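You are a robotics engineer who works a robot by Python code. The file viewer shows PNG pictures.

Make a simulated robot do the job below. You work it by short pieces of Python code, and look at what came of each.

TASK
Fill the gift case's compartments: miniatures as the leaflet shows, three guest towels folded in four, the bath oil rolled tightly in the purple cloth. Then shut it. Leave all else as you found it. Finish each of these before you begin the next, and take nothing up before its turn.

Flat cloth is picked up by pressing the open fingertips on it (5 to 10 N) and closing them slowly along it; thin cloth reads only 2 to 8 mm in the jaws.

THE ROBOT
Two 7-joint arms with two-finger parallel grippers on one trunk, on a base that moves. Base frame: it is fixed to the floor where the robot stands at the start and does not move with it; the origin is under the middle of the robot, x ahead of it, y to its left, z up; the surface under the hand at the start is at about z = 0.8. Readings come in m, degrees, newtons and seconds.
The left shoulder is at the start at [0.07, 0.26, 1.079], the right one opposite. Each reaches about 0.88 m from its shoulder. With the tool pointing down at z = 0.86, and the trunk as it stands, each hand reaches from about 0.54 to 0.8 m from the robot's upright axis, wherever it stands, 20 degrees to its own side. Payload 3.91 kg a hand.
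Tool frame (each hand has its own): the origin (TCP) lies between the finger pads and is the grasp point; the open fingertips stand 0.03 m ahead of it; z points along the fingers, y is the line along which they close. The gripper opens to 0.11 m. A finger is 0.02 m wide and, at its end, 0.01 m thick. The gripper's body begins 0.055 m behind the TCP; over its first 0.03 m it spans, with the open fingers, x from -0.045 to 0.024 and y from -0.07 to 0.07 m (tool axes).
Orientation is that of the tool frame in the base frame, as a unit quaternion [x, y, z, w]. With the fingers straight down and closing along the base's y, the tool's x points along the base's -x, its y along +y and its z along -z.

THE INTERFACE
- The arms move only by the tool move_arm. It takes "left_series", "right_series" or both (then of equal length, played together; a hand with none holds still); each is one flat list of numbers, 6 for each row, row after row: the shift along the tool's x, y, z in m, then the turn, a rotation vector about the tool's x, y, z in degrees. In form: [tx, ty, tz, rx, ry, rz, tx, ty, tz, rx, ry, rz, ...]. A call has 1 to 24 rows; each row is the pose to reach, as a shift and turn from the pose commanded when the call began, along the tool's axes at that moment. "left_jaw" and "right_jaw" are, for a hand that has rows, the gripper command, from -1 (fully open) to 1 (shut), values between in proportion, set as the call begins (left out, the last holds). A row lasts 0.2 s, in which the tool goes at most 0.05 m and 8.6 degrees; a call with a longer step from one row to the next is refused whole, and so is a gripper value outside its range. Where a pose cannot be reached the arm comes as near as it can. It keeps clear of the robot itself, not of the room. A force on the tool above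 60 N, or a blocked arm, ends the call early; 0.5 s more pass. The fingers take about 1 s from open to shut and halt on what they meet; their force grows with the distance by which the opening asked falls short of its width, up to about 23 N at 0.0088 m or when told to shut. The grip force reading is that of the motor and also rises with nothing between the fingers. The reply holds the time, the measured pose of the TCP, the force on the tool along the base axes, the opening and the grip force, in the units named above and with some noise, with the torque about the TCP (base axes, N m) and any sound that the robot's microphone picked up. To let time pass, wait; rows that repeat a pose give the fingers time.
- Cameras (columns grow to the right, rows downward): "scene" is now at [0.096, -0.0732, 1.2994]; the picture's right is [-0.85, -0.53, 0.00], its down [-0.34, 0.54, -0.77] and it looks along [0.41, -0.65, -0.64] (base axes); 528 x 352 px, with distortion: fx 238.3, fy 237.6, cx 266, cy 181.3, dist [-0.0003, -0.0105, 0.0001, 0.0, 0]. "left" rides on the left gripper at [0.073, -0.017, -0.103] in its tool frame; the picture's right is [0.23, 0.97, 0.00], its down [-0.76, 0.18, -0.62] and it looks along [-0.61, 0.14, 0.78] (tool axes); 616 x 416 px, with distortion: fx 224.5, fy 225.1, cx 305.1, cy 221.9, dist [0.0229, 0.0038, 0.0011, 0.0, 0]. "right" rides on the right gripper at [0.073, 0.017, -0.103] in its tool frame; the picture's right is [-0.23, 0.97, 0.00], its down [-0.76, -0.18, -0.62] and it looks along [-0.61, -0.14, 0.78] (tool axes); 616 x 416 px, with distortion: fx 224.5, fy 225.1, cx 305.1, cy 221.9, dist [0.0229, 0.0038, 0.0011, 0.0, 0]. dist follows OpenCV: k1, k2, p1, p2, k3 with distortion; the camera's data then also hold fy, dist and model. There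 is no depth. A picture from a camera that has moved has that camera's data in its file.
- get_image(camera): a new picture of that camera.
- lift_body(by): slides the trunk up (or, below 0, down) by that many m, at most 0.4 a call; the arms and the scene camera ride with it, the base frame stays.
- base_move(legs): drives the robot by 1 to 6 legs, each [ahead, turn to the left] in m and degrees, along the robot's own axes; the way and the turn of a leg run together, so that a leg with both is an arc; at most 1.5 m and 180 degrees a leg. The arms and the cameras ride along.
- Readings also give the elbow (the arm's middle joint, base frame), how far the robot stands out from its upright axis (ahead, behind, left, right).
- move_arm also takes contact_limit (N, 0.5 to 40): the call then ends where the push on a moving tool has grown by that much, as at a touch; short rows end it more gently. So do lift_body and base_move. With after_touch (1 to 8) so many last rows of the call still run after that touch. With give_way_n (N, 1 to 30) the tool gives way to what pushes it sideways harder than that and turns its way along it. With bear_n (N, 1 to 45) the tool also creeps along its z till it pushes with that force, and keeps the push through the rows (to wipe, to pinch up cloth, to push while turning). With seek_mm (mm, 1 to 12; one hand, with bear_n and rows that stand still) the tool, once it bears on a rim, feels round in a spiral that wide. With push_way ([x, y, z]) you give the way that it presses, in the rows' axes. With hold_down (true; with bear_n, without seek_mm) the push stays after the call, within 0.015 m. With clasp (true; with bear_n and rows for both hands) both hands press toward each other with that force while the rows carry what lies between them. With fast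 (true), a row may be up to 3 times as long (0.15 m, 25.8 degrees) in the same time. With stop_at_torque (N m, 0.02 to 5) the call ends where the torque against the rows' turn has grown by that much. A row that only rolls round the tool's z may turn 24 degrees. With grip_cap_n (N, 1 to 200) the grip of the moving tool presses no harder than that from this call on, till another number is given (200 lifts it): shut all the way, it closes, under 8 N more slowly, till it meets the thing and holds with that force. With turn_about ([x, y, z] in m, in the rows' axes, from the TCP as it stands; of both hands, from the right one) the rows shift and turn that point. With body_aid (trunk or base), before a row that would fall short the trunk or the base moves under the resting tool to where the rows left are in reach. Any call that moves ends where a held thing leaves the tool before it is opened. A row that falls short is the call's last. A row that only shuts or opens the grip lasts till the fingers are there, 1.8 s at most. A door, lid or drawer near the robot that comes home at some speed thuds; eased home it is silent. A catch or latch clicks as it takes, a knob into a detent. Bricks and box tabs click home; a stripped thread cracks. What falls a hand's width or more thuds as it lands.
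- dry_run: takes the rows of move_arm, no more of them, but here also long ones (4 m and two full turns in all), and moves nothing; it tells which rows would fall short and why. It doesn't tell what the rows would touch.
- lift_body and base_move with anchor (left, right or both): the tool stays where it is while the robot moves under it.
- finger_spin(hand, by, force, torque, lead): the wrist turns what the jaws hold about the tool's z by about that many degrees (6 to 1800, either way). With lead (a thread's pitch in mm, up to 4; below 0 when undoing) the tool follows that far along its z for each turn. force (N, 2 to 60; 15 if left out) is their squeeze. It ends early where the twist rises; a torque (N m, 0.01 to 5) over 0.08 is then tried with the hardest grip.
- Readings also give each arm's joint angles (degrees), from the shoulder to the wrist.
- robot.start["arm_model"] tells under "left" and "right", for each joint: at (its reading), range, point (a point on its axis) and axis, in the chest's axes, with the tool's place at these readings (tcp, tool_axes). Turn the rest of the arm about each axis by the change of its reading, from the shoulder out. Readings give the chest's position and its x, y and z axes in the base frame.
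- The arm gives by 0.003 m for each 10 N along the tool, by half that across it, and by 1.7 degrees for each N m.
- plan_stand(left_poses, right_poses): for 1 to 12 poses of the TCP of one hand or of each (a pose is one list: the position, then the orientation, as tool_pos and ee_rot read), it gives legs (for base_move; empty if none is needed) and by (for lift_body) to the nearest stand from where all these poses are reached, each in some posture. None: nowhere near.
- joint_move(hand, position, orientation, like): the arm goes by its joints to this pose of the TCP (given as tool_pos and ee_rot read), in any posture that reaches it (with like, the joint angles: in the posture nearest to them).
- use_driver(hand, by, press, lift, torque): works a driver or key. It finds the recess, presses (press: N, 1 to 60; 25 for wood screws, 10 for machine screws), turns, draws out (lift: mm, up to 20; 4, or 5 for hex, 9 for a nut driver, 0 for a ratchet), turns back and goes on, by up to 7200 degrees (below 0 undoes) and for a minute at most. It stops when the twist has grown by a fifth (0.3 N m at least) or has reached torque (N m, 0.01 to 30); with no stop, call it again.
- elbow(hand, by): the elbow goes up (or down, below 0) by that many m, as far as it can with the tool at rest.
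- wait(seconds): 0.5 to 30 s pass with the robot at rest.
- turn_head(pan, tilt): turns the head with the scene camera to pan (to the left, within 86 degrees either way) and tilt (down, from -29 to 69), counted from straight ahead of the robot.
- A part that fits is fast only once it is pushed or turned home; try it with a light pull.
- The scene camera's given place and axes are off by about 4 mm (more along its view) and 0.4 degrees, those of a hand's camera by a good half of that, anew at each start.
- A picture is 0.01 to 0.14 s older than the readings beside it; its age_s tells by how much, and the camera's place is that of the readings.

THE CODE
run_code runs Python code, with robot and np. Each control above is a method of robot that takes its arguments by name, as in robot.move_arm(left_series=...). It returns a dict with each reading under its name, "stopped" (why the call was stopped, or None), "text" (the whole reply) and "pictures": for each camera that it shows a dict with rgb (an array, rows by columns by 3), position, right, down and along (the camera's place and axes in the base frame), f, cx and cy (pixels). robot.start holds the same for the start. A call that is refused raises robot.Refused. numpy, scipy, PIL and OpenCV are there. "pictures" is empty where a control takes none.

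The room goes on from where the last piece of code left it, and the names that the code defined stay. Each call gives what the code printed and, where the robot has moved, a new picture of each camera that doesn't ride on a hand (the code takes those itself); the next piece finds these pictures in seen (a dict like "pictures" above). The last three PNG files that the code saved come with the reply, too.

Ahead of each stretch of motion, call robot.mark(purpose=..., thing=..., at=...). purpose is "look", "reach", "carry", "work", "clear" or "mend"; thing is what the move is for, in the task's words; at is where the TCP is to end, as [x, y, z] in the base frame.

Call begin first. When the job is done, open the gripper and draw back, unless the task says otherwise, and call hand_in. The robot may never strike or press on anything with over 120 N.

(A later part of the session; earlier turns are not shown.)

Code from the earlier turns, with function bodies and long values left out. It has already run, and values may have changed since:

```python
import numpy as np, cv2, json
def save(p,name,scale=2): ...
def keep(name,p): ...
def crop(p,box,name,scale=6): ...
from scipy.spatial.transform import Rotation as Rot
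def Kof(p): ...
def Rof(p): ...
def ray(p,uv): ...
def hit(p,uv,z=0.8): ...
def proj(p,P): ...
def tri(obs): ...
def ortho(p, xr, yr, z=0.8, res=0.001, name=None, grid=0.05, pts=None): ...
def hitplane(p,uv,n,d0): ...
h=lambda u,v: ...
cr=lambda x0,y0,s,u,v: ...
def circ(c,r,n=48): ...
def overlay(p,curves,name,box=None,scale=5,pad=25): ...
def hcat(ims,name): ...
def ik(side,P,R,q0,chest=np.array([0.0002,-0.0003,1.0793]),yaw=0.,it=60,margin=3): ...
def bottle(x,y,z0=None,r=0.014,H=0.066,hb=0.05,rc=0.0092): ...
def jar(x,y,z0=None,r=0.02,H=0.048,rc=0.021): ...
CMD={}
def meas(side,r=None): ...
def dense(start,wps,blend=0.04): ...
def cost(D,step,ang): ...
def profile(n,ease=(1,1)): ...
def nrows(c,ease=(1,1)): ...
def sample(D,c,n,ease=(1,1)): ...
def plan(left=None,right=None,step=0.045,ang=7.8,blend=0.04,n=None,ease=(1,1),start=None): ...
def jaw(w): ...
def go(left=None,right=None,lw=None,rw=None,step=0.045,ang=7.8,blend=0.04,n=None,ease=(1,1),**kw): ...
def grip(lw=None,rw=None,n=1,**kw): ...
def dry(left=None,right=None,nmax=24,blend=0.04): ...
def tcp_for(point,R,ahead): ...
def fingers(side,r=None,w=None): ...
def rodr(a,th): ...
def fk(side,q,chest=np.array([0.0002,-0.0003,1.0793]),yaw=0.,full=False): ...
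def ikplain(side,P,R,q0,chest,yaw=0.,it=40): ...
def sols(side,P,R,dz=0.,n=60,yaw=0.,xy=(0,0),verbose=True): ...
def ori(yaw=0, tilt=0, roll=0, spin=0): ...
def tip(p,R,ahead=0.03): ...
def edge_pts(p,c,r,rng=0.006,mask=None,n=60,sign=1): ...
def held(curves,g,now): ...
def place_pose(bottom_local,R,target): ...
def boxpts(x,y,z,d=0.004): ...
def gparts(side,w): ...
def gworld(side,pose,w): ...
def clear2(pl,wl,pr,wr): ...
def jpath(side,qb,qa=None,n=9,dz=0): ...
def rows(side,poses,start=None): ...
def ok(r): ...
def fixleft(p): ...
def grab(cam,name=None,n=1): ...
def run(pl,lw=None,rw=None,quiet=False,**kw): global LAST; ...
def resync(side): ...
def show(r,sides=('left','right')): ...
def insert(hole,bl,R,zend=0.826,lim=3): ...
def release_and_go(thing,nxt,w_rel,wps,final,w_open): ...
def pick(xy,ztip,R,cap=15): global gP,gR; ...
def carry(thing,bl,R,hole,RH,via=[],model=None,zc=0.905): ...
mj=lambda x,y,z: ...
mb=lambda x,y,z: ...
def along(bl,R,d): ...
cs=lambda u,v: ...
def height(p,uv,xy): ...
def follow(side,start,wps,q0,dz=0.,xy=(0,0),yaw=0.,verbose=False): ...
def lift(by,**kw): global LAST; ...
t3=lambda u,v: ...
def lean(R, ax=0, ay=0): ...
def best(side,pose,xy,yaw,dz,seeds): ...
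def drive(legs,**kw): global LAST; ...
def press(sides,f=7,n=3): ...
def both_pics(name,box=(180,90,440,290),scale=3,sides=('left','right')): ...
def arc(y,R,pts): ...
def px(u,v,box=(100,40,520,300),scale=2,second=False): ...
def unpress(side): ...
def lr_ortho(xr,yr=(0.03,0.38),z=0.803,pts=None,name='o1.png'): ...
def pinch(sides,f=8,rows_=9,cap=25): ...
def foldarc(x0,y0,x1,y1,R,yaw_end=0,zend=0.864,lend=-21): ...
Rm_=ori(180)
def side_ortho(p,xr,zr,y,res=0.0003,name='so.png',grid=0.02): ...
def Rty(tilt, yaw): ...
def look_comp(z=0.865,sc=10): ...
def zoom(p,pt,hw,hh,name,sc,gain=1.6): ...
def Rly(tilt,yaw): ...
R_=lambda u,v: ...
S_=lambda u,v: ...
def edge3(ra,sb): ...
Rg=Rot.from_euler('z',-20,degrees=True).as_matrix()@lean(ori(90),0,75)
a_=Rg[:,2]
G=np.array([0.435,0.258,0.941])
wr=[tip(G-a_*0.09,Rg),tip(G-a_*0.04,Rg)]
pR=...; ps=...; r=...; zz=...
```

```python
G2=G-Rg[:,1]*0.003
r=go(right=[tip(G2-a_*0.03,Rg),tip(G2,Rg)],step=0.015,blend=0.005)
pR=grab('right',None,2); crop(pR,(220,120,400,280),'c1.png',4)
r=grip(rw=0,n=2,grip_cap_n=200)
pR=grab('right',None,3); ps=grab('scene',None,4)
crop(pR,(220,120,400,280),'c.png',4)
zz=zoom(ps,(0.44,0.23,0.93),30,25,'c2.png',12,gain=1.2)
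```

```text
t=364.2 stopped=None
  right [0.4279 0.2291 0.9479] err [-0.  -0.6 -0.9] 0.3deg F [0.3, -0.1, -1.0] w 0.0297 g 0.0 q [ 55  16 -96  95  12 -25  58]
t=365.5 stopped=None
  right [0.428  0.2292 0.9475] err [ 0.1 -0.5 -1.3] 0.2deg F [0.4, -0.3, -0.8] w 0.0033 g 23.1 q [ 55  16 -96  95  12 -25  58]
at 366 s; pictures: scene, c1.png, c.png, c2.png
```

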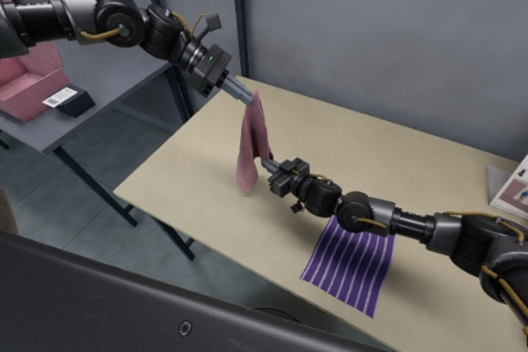

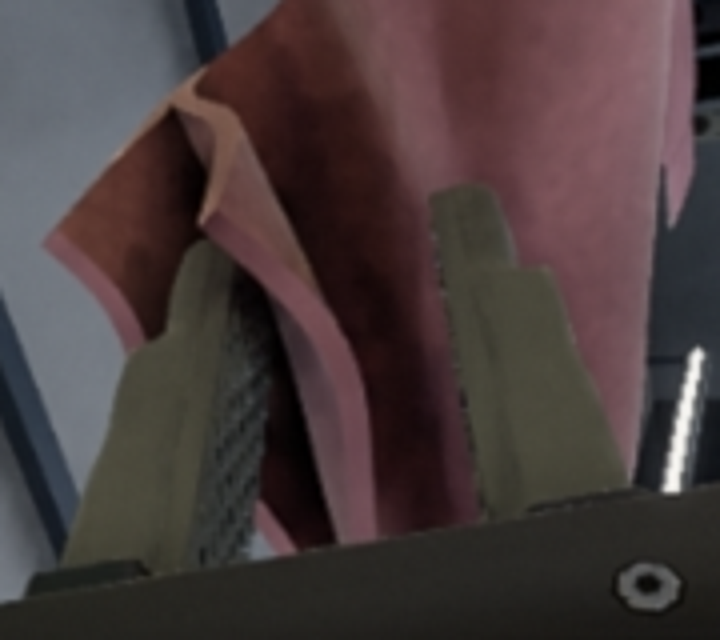

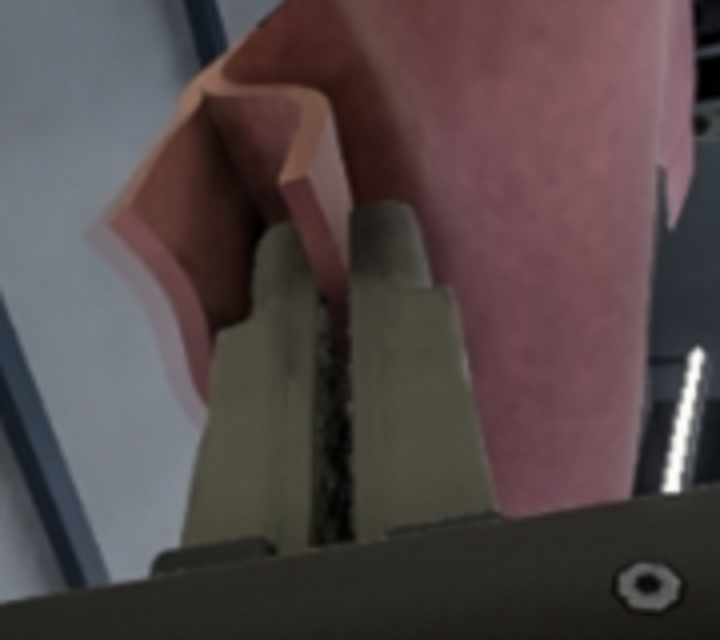

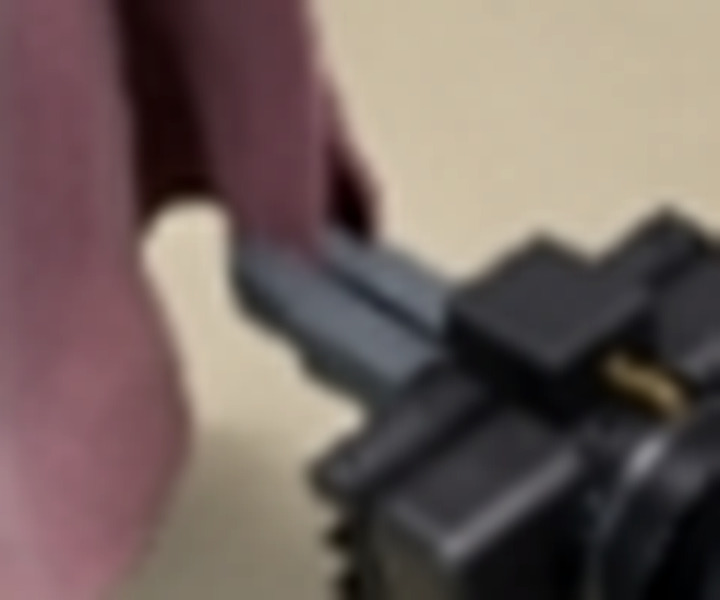

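```python
def Rrt(ay,ax,yaw): return Rot.from_euler('z',yaw-90,degrees=True).as_matrix()@lean(ori(90),ax,ay)
wl=[];wr=[]
for s_ in (0.25,0.5,0.75,1.0):
    ph=np.radians(8+82*s_); M=np.array([0.439,0.271,1.04])*(1-s_)+np.array([0.46,0.205,1.055])*s_
    d=np.array([0,np.sin(ph),np.cos(ph)])*0.097
    wl.append(tip(M+d,Rly(55-25*s_,105+100*s_)))
    wr.append(tip(M-d,Rrt(75-78*s_,24*s_,70+18*s_)))
r=dry(left=wl,right=wr,blend=0.02)
def gosync(wl,wr,nper,**kw):
    # both hands pass their waypoints together
    pl={'left':[],'right':[]}; N=len(wl)*nper
    ts=np.linspace(0,1,N+1)[1:]; ts=ts-0.6*np.sin(2*np.pi*ts)/(2*np.pi)
    for s,w in (('left',wl),('right',wr)):
        W=[CMD[s]]+list(w); Ps=np.array([p for p,_ in W]); k=np.linspace(0,1,len(W))
        from scipy.interpolate import CubicSpline
        from scipy.spatial.transform import RotationSpline
        cs=CubicSpline(k,Ps,bc_type='natural'); rs=RotationSpline(k,Rot.from_matrix([R for _,R in W]))
        pl[s]=[(cs(t),rs(t).as_matrix()) for t in ts]
    return pl
def tips(pl): return {s:np.array([P+R[:,2]*0.03 for P,R in pl[s]]) for s in pl}
def chk(pl):
    for s in pl:
        W=[CMD[s]]+pl[s]
        print(s,'max step',max(np.linalg.norm(a[0]-b[0]) for a,b in zip(W,W[1:])).round(3),'deg',max(np.degrees(Rot.from_matrix(a[1].T@b[1]).magnitude()) for a,b in zip(W,W[1:])).round(1))
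    if len(pl)==2: T=tips(pl); print('span',np.linalg.norm(T['left']-T['right'],axis=1).round(3))
    n=len(next(iter(pl.values()))); idx=np.unique(np.linspace(0,n-1,min(n,24)).round().astype(int))
    r=robot.dry_run(**{s+'_series':rows(s,[pl[s][i] for i in idx]) for s in pl}); print(r['text']); return r
pl=gosync(wl,wr,5); r=chk(pl)
```

```text
rows 15 | every row is in reach
left max step 0.008 deg 8.2
right max step 0.015 deg 6.4
span [0.2   0.198 0.197 0.196 0.195 0.194 0.194 0.194 0.194 0.194 0.194 0.194 0.194 0.194 0.193 0.193 0.193 0.193 0.194 0.194]
every row is in reach
at 366 s; pictures: scene
```

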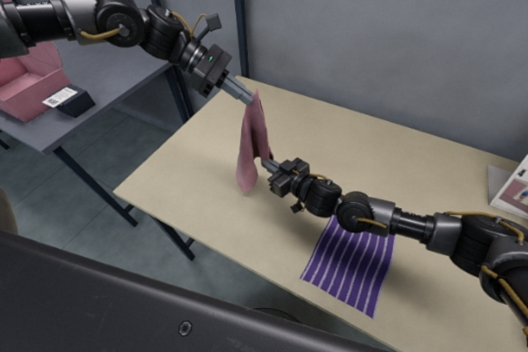

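```python
robot.mark(purpose='mend',thing='pink guest towel',at=list(wr[-1][0]))
r=run(pl)
ps=grab('scene',None,4)
zz=zoom(ps,(0.46,0.2,0.93),70,60,'c2.png',7,gain=1.2)
both_pics('b.png',box=(100,20,520,300),scale=2)
```

```text
t=370.8 stopped=None
  left [0.4459 0.2961 1.0793] err [-0.5  0.4 -1.7] 0.1deg F [-0.7, -1.5, 0.6] w 0.0036 g 23.5 q [ 114   19 -118  113  -70  -16   14]
  right [0.4473 0.1092 1.0809] err [-0.6 -0.8 -1.5] 0.2deg F [0.5, 1.0, -0.4] w 0.0033 g 23.1 q [ 117  -10 -116   97  -72    4  120]
at 372 s; pictures: scene, c2.png, b.png
```

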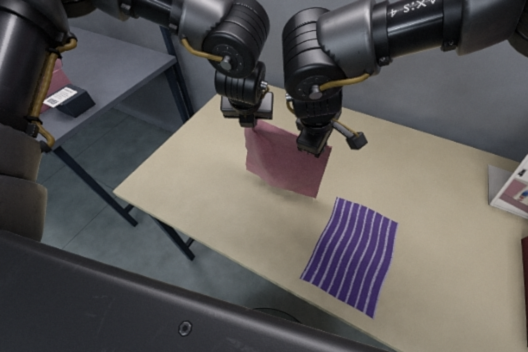

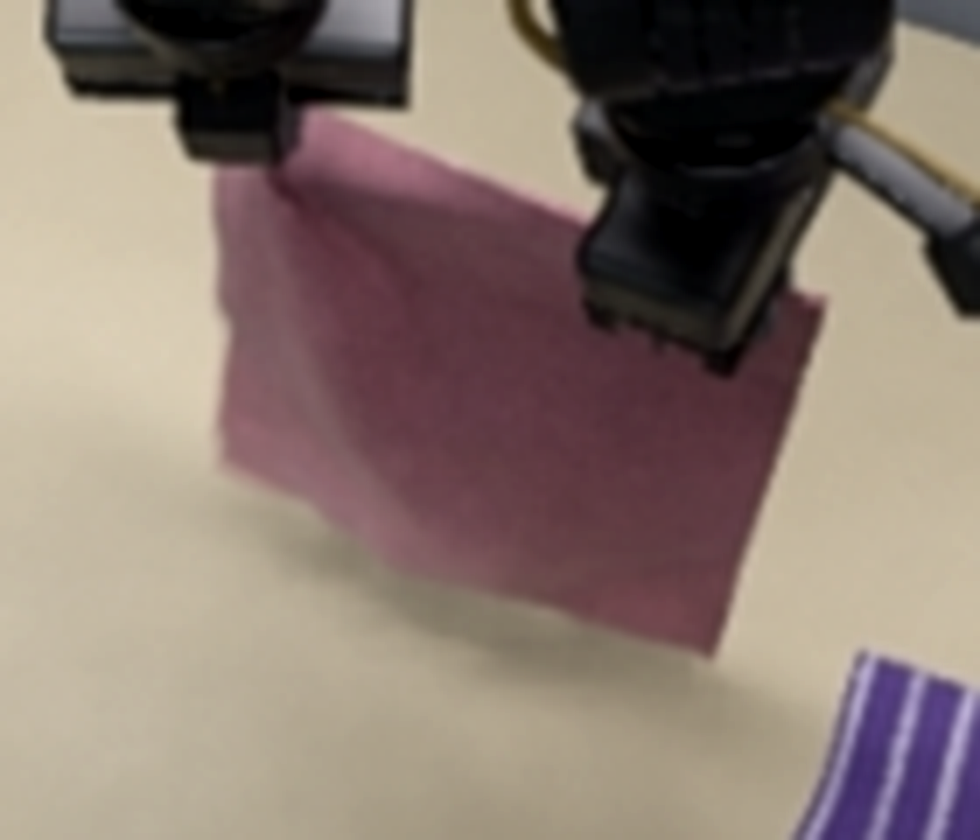

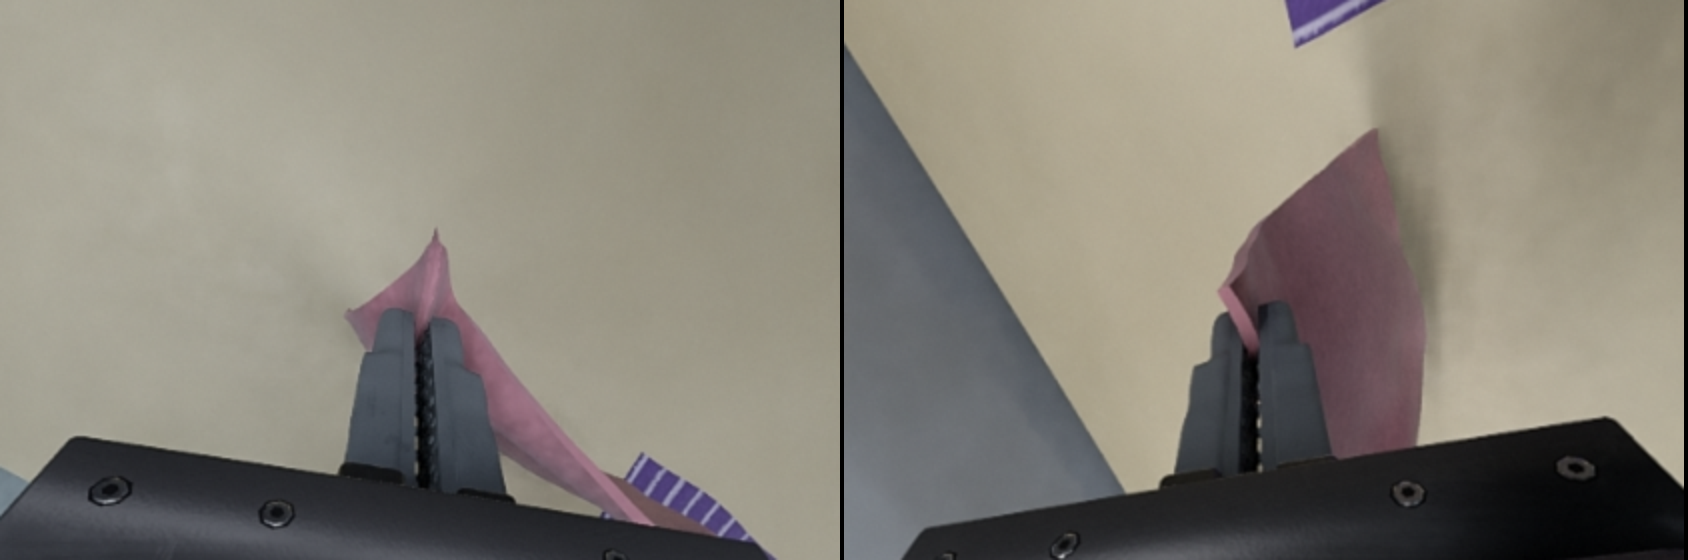

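```python
pts=[(0.435,1.025,212,24,20),(0.39,0.972,220,17,14),(0.35,0.928,226,10,8),(0.338,0.905,230,4,3)]
wl=[tip((x,0.302,z),Rly(tl,yw)) for x,z,yw,tl,tr in pts]
wr=[tip((x,0.108,z),Rrt(-3,tr,88)) for x,z,yw,tl,tr in pts]
pl=gosync(wl,wr,3); r=chk(pl)
if ok(r):
    robot.mark(purpose='work',thing='pink guest towel',at=list(wr[-1][0]))
    r=run(pl)
    ps=grab('scene',None,4)
    ortho(ps,(0.26,0.52),(0.03,0.38),z=0.803,res=0.0005,name='o2.png',grid=0.02)
    pL_,pR_=lr_ortho((0.26,0.52),yr=(0.03,0.38),z=0.803)
    both_pics('b.png',box=(100,20,520,300),scale=2)
```

```text
left max step 0.037 deg 5.6
right max step 0.037 deg 3.3
span [0.194 0.194 0.194 0.194 0.194 0.194 0.194 0.194 0.194 0.194 0.194 0.194]
every row is in reach
t=375.2 stopped=None
  left [0.3364 0.3012 0.9331] err [-0.3  0.8 -1.8] 0.2deg F [-0.8, -0.3, 0.1] w 0.0036 g 23.0 q [  98   26 -120  114  -65   -8   33]
  right [0.3364 0.1088 0.9333] err [-0.1 -0.8 -1.6] 0.2deg F [0.3, 0.1, -0.2] w 0.003 g 23.1 q [  98  -10 -118   99  -64    2  124]
at 375 s; pictures: scene, o2.png, o1.png, b.png
```

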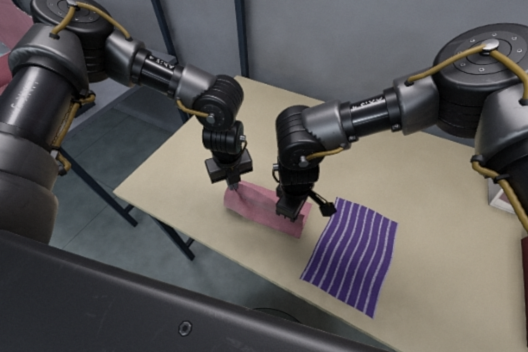

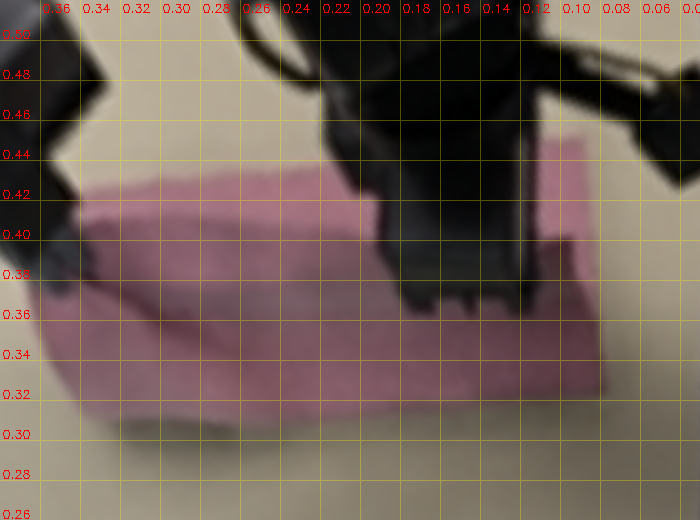

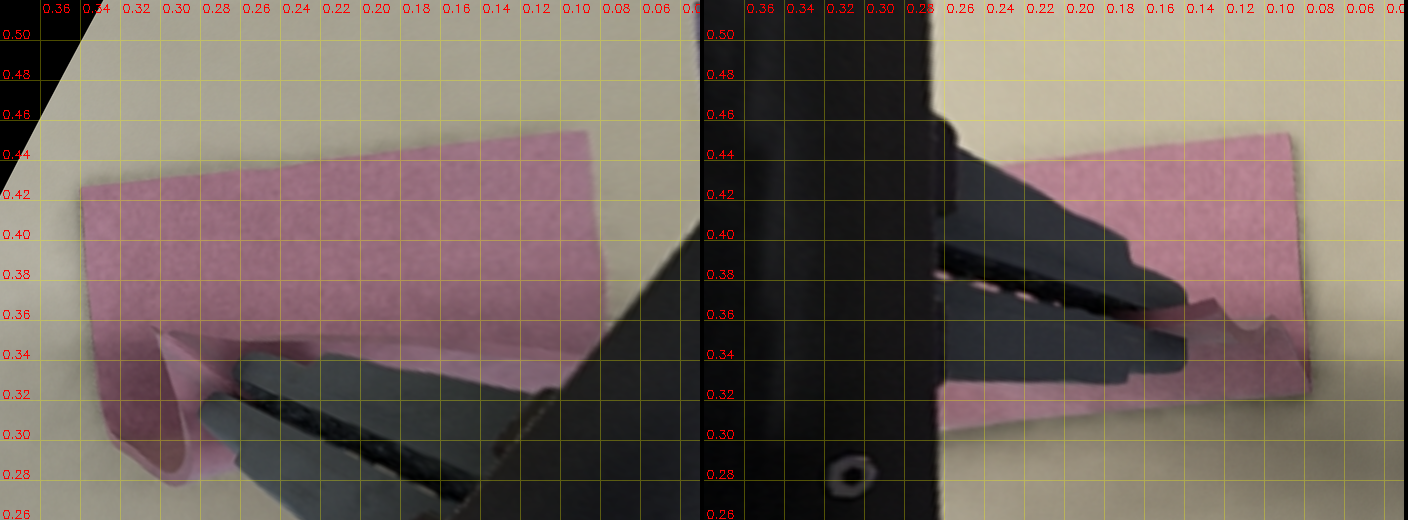

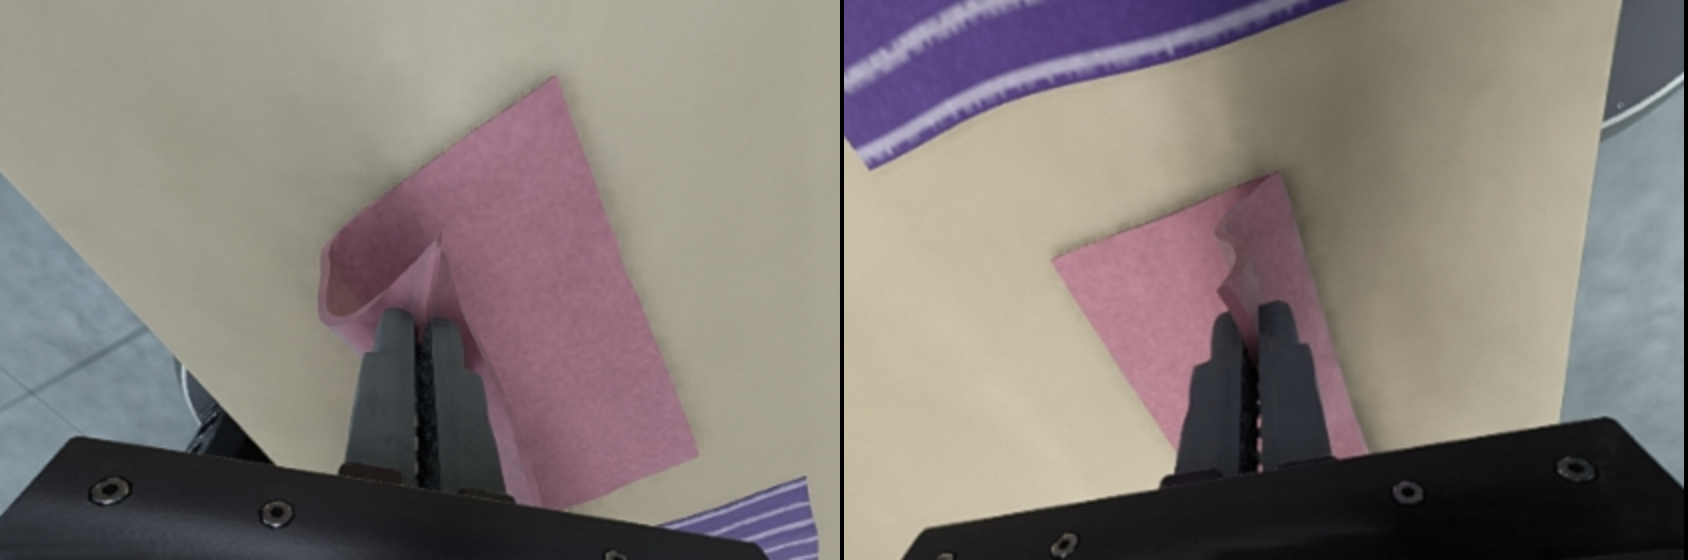

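```python
wl=[tip((0.362,0.303,0.876),Rly(2,231)),tip((0.389,0.305,0.846),Rly(0,231)),tip((0.405,0.306,0.821),Rly(0,231))]
wr=[tip((0.376,0.108,0.877),Rrt(-3,-8,91)),tip((0.409,0.108,0.849),Rrt(-3,-18,94)),tip((0.427,0.108,0.826),Rrt(-3,-25,96))]
pl=gosync(wl,wr,4); r=chk(pl)
if ok(r):
    robot.mark(purpose='work',thing='pink guest towel',at=list(wr[-1][0]))
    r=run(pl)
    pL_,pR_=lr_ortho((0.26,0.52),yr=(0.03,0.38),z=0.805,pts=[(0.427,0.340),(0.4535,0.087)])
    both_pics('b.png',box=(100,20,520,300),scale=2)
```

```text
left max step 0.017 deg 0.9
right max step 0.02 deg 4.4
span [0.194 0.194 0.194 0.195 0.196 0.197 0.198 0.198 0.199 0.199 0.199 0.199]
every row is in reach
t=378.0 stopped=None
  left [0.4049 0.3068 0.8496] err [-0.1  0.8 -1.4] 0.1deg F [-0.4, -1.4, 0.7] w 0.0036 g 22.8 q [  87   20 -121   87  -58   -1   15]
  right [0.4391 0.1109 0.8513] err [-0.3  0.  -1.9] 0.5deg F [0.0, 1.3, -0.5] w 0.003 g 22.9 q [  82  -21 -146   38  -56   57   75]
at 378 s; pictures: scene, o1.png, b.png
```

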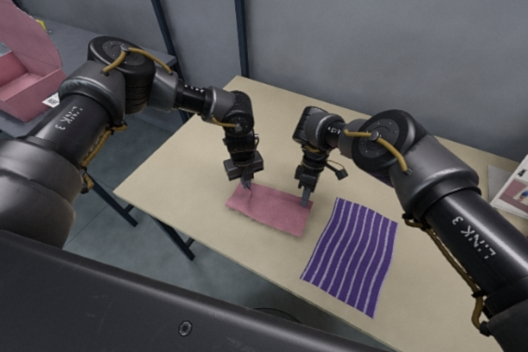

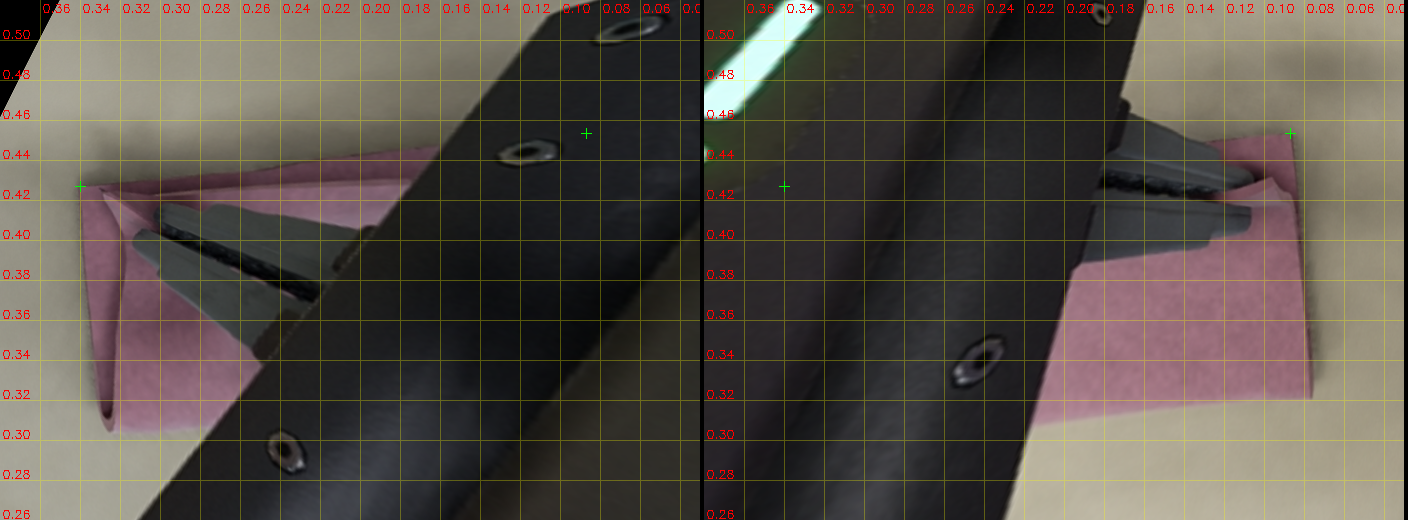

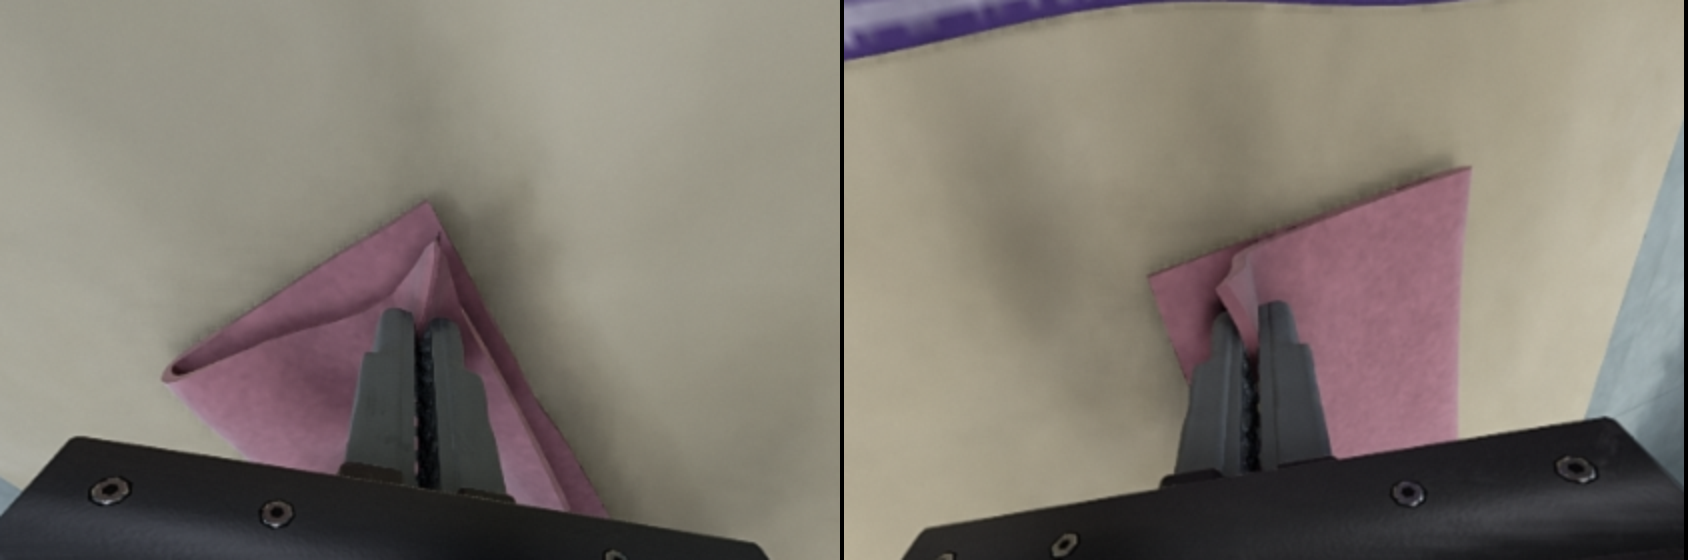

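```python
Rp=ori(186); cen=np.array([0.378,0.216])
wr=[tip((0.44,0.108,0.865),Rrt(-3,-15,96)),tip((0.41,0.16,0.90),ori(135)),tip((cen[0],cen[1],0.885),Rp)]
wl=[tip((0.405,0.308,0.87),Rly(0,231)),tip((0.41,0.42,0.95),ori(-120)),tip((0.42,0.48,0.98),ori(-110))]
r=dry(left=wl,right=wr+[tip((cen[0],cen[1],0.808),Rp)])
if ok(r):
    robot.mark(purpose='clear',thing='pink guest towel',at=list(wr[0][0]))
    grip(lw=0.03,rw=0.024,n=2,quiet=True)
    robot.mark(purpose='reach',thing='pink guest towel',at=[cen[0],cen[1],0.915])
    r=go(left=wl,right=wr,step=0.04,blend=0.03)
    pR=grab('right','pk_mid2',2); ps=grab('scene',None,4); pL=grab('left',None,2)
    a=ortho(pR,(0.26,0.50),(0.03,0.38),z=0.807,res=0.0005,name='o1.png',grid=0.02,pts=[cen])
    b=ortho(ps,(0.26,0.50),(0.03,0.38),z=0.807,res=0.0005,name='o1.png',grid=0.02,pts=[cen])
    hcat([a,b],'o1.png'); save(pR,'r.png'); zoom(ps,(0.38,0.21,0.81),55,40,'c2.png',8,gain=1.3)
```

```text
rows 16 | every row is in reach
t=382.5 stopped=None
  left [0.4199 0.4805 1.0082] err [-0.1  0.5 -1.8] 0.2deg F [-0.9, -0.2, 0.2] w 0.0297 g 0.0 q [ 106   36 -123   82  -68   16   12]
  right [0.3781 0.2154 0.9135] err [ 0.1 -0.6 -1.5] 0.3deg F [0.4, -0.2, -0.4] w 0.0241 g 0.2 q [  92  -23 -120   64  -63   14    7]
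at 383 s; pictures: scene, o1.png, r.png, c2.png
```

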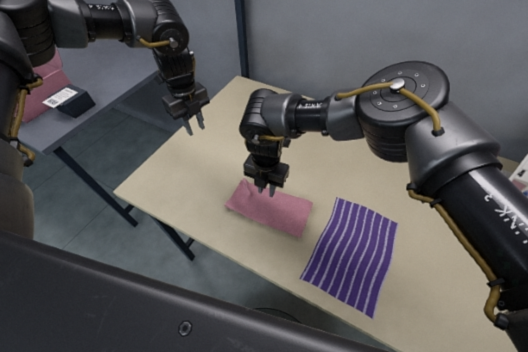

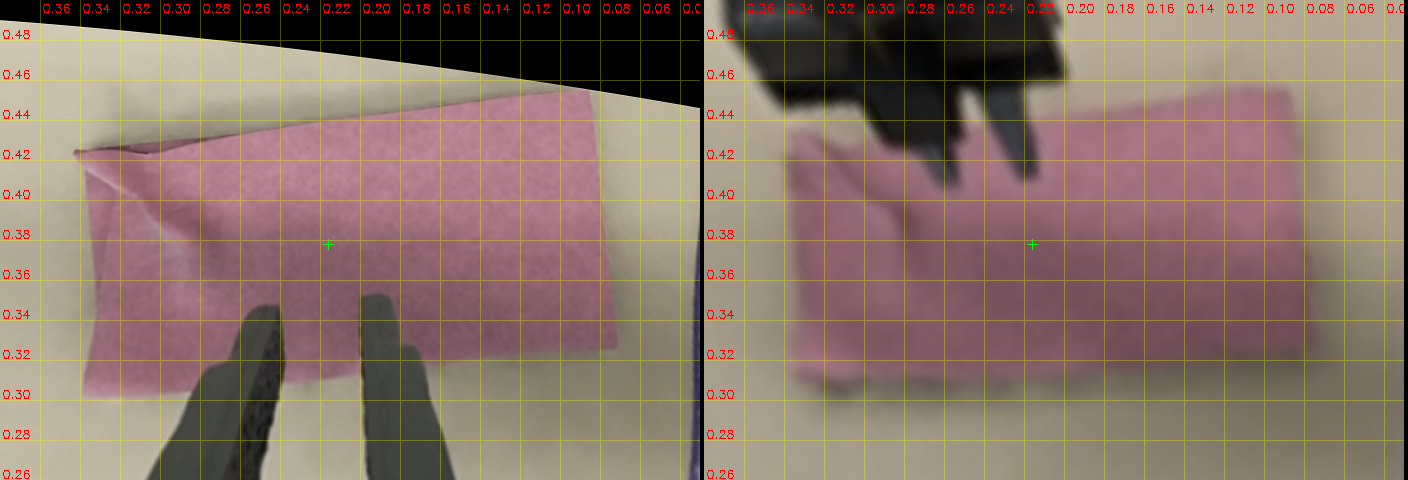

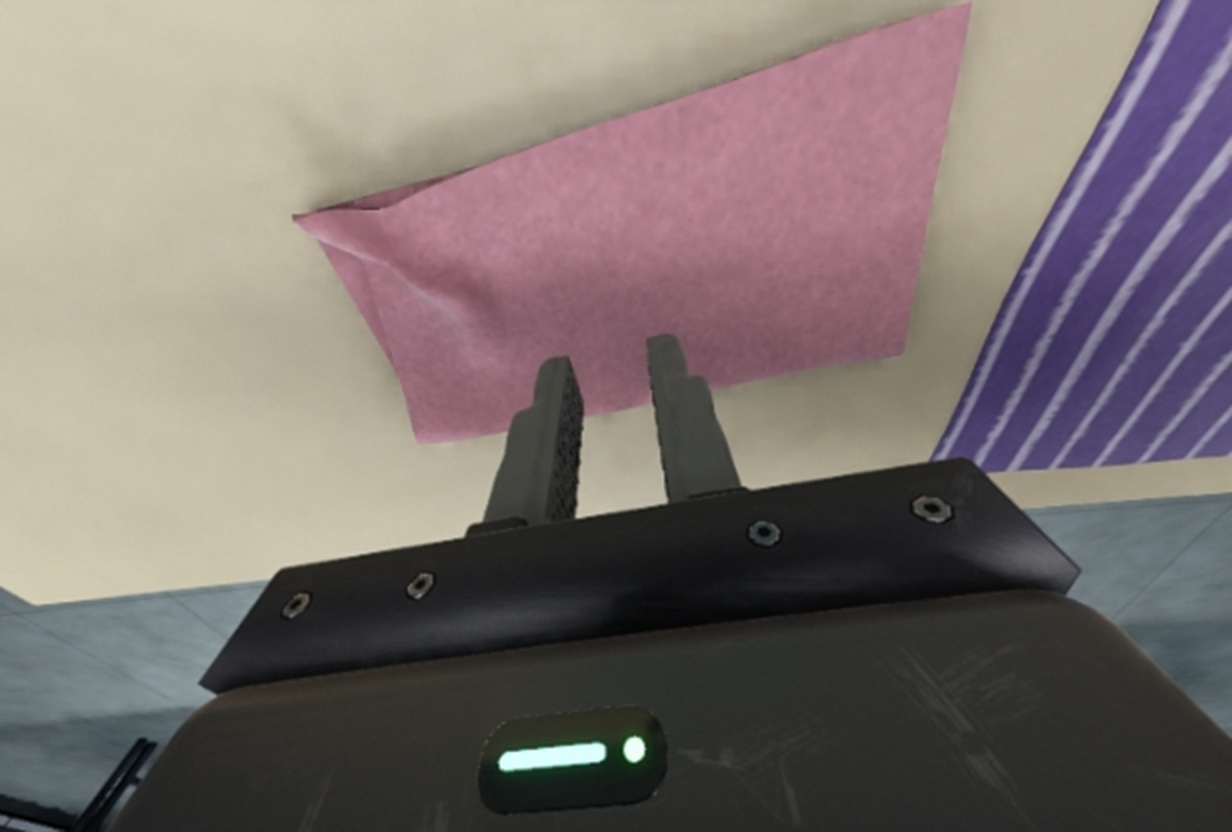

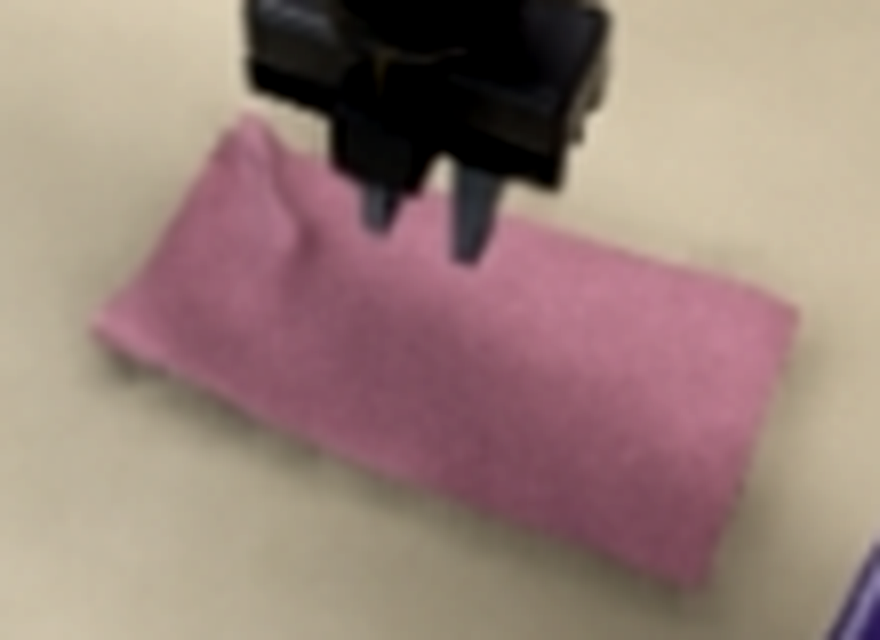

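```python
cen=np.array([0.378,0.215])
robot.mark(purpose='reach',thing='pink guest towel',at=[cen[0],cen[1],0.838])
r=go(right=[tip((cen[0],cen[1],0.811),Rp)],rw=0.047,step=0.025)
robot.mark(purpose='work',thing='pink guest towel',at=[cen[0],cen[1],0.835])
r=pinch(('right',),f=10,cap=25); print(r['text'][-700:])
pR=grab('right',None,2); crop(pR,(140,20,500,300),'c.png',3)
ps=grab('scene',None,4); zoom(ps,(0.38,0.21,0.81),55,40,'c2.png',8,gain=1.3)
```

```text
t=384.0 stopped=None
  right [0.3778 0.2144 0.8398] err [-0.2 -0.6 -1.2] 0.3deg F [0.4, -0.4, 0.2] w 0.0472 g 0.1 q [  79  -24 -118   52  -66    6   -4]
t=384.9 stopped=None
  right [0.3778 0.2144 0.8364] err [0. 0. 0.] 0.4deg F [0.4, -1.1, 8.2] w 0.0472 g 0.1 q [  79  -24 -118   51  -65    6   -4]
t=387.8 stopped=None
  right [0.378  0.2144 0.8365] err [0. 0. 0.] 0.4deg F [-0.3, 0.4, 9.8] w 0.0083 g 21.3 q [  79  -23 -118   52  -65    6   -4]
ight_tool_pos: [0.378, 0.2144, 0.8365]
right_ee_rot: [0.999, 0.052, 0.002, -0.003]
right_contact_force: [-0.3, 0.4, 9.8]
right_mean force: [0.03, 0.12, 9.88]
right_moment: [0.06, 0.1, 0.01]
right_gripper_width: 0.0083
right_grasp_force: 21.3
right_joint angles: [78.8, -23.4, -118.0, 51.7, -64.8, 5.8, -3.8]
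right_elbow: [0.337, 0.001, 1.197]
right joints allow a turn about the tool's z of: [190.0, -170.0]
trunk travel left (down, up): [-0.787, 0.153]
robot x, y, heading: [-0.0717, -0.0115, 13.4]
stands out: [0.65, 0.28, 0.55, 0.34]
chest position: [-0.0698, -0.0078, 1.2767]
chest axes: [[0.9735, 0.2286, 0.0007], [-0.2286, 0.9735, -0.0001], [-0.0007, -0.0001, 1.0]]
head pan, tilt: [14.9, 55.0]
at 388 s; pictures: scene, c.png, c2.png
```

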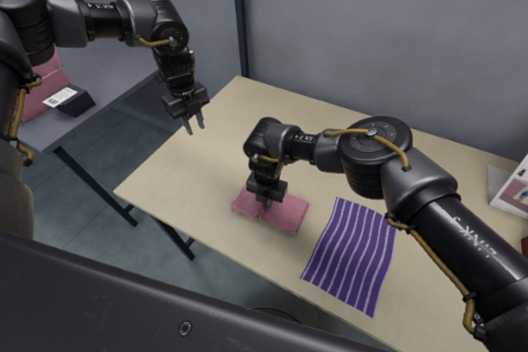

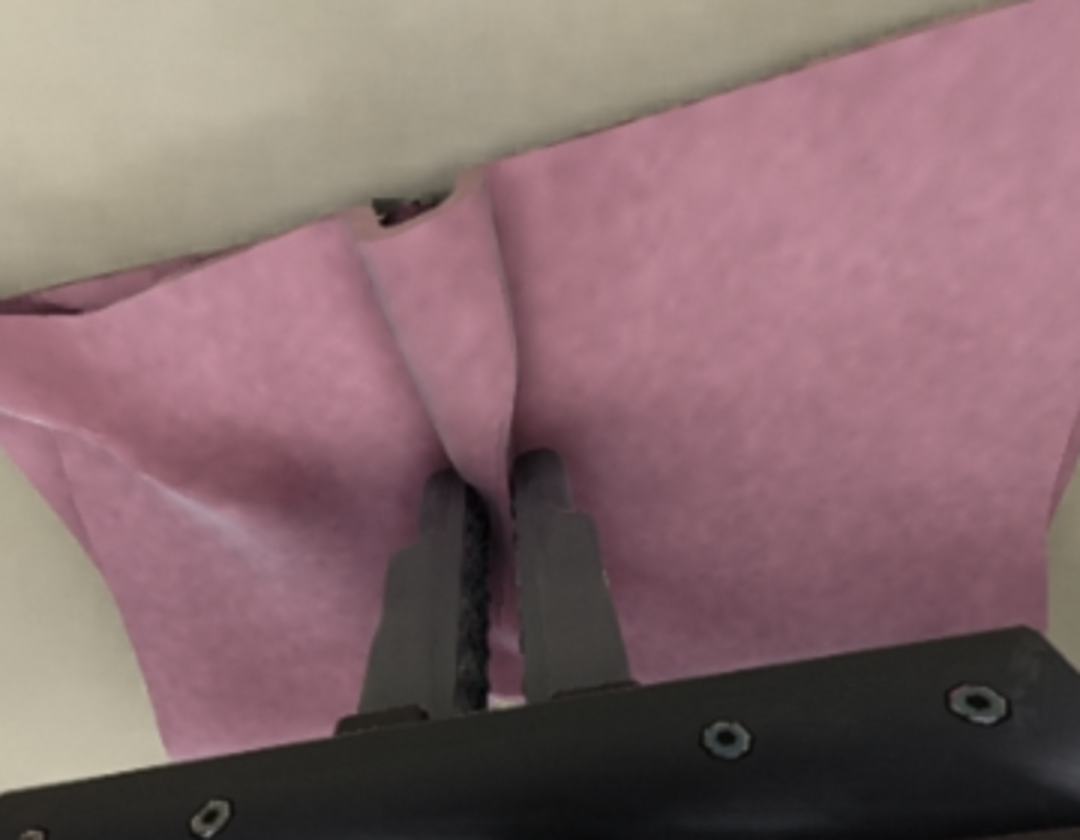

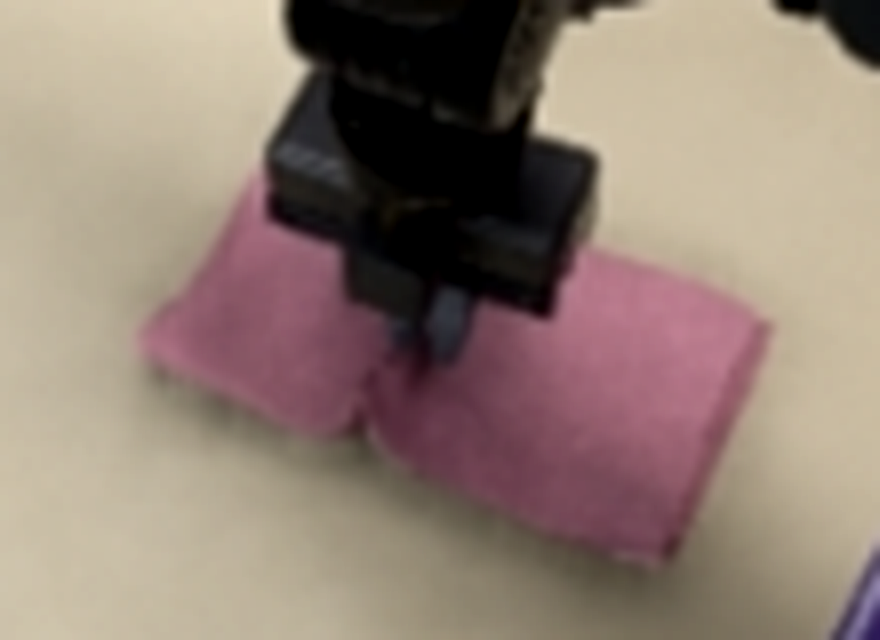

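```python
robot.mark(purpose='carry',thing='pink guest towel',at=[0.38,0.14,0.995])
r=go(right=[tip((0.378,0.214,0.90),Rp),tip((0.379,0.20,0.955),Rm_),tip((0.38,0.14,0.968),Rm_)],step=0.025,blend=0.03)
ps=grab('scene',None,4); pR=grab('right',None,2)
zoom(ps,(0.38,0.14,0.90),50,45,'c2.png',9,gain=1.3)
crop(pR,(140,20,500,300),'c.png',3)
```

```text
t=390.2 stopped=None
  right [0.3794 0.1397 0.9967] err [-0.6 -0.3 -1.3] 0.1deg F [0.4, -0.1, -0.6] w 0.0066 g 17.3 q [ 102   -8 -110   90  -68   12   21]
at 394 s; pictures: scene, c2.png, c.png
```

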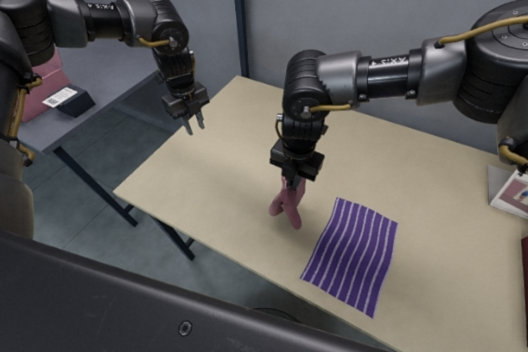

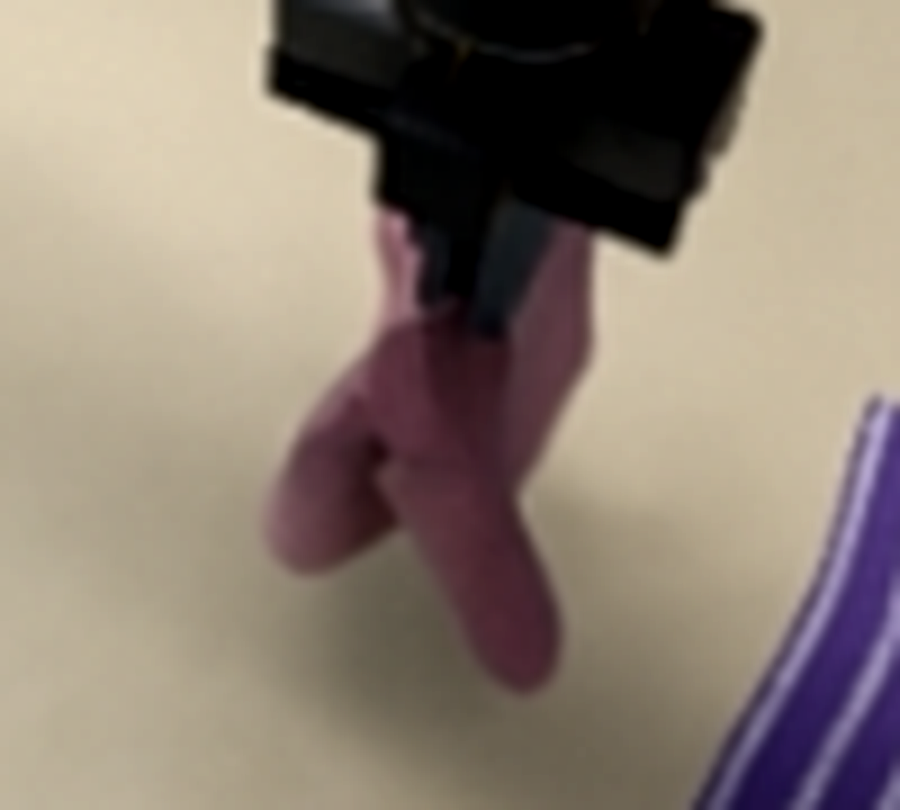

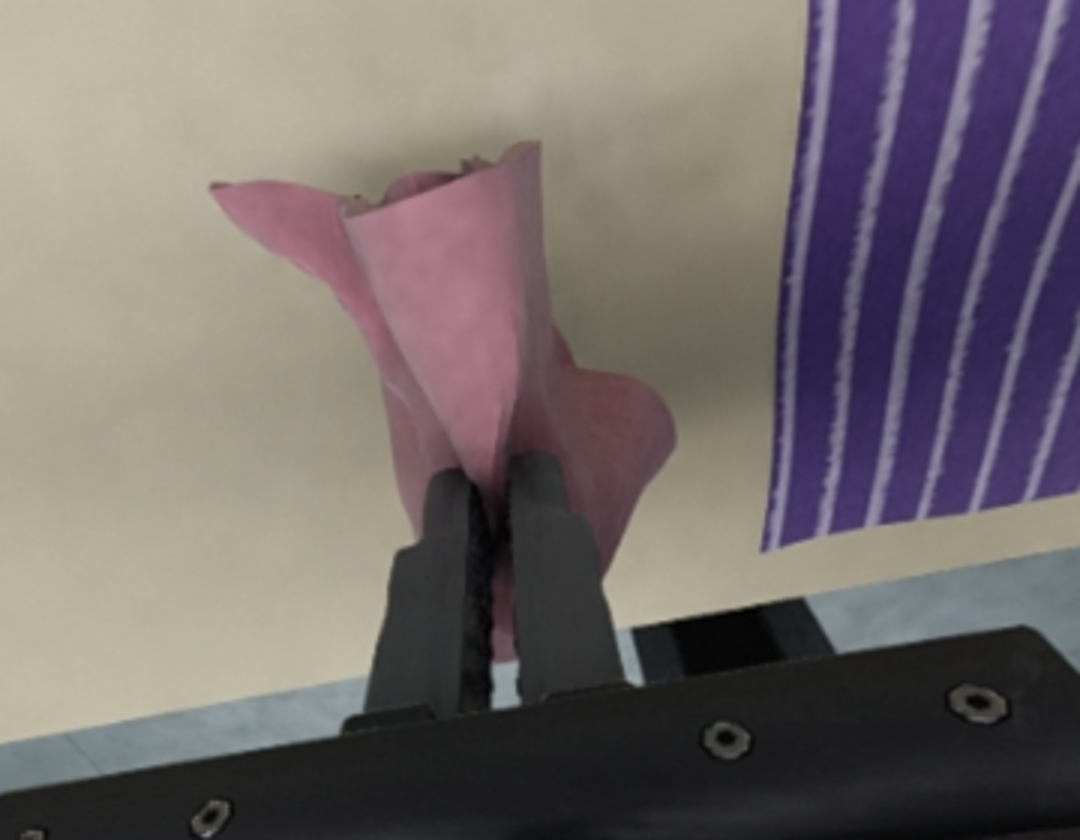

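```python
XP=0.44
LAST=robot.turn_head(pan=-35,tilt=52)
robot.mark(purpose='carry',thing='pink guest towel',at=[XP,-0.60,0.925])
r=go(right=[tip((0.39,-0.10,0.968),Rm_),tip((XP,-0.36,0.962),Rm_),tip((XP,-0.44,0.945),Rm_)],step=0.04,blend=0.06,ease=(1,0),quiet=True)
r=go(right=[tip((XP,-0.53,0.917),Rm_),tip((XP,-0.605,0.892),Rm_)],step=0.022,blend=0.03,ease=(0,1))
ps=grab('scene',None,4); pR=grab('right',None,2)
a=ortho(pR,(0.32,0.56),(-0.72,-0.42),z=0.875,res=0.0004,name='o1.png',grid=0.02)
b=ortho(ps,(0.32,0.56),(-0.72,-0.42),z=0.875,res=0.0004,name='o1.png',grid=0.02)
hcat([a,b],'o1.png'); zoom(ps,(XP,-0.56,0.87),50,36,'c2.png',10,gain=1.1); save(pR,'r.png')
```

```text
t=403.0 stopped=None
  right [ 0.4381 -0.6048  0.9209] err [-1.9  0.2 -1.1] 0.0deg F [0.5, 0.1, -0.4] w 0.0066 g 18.0 q [ 101   82 -125   77  -67    7  -81]
at 403 s; pictures: scene, o1.png, c2.png, r.png
```

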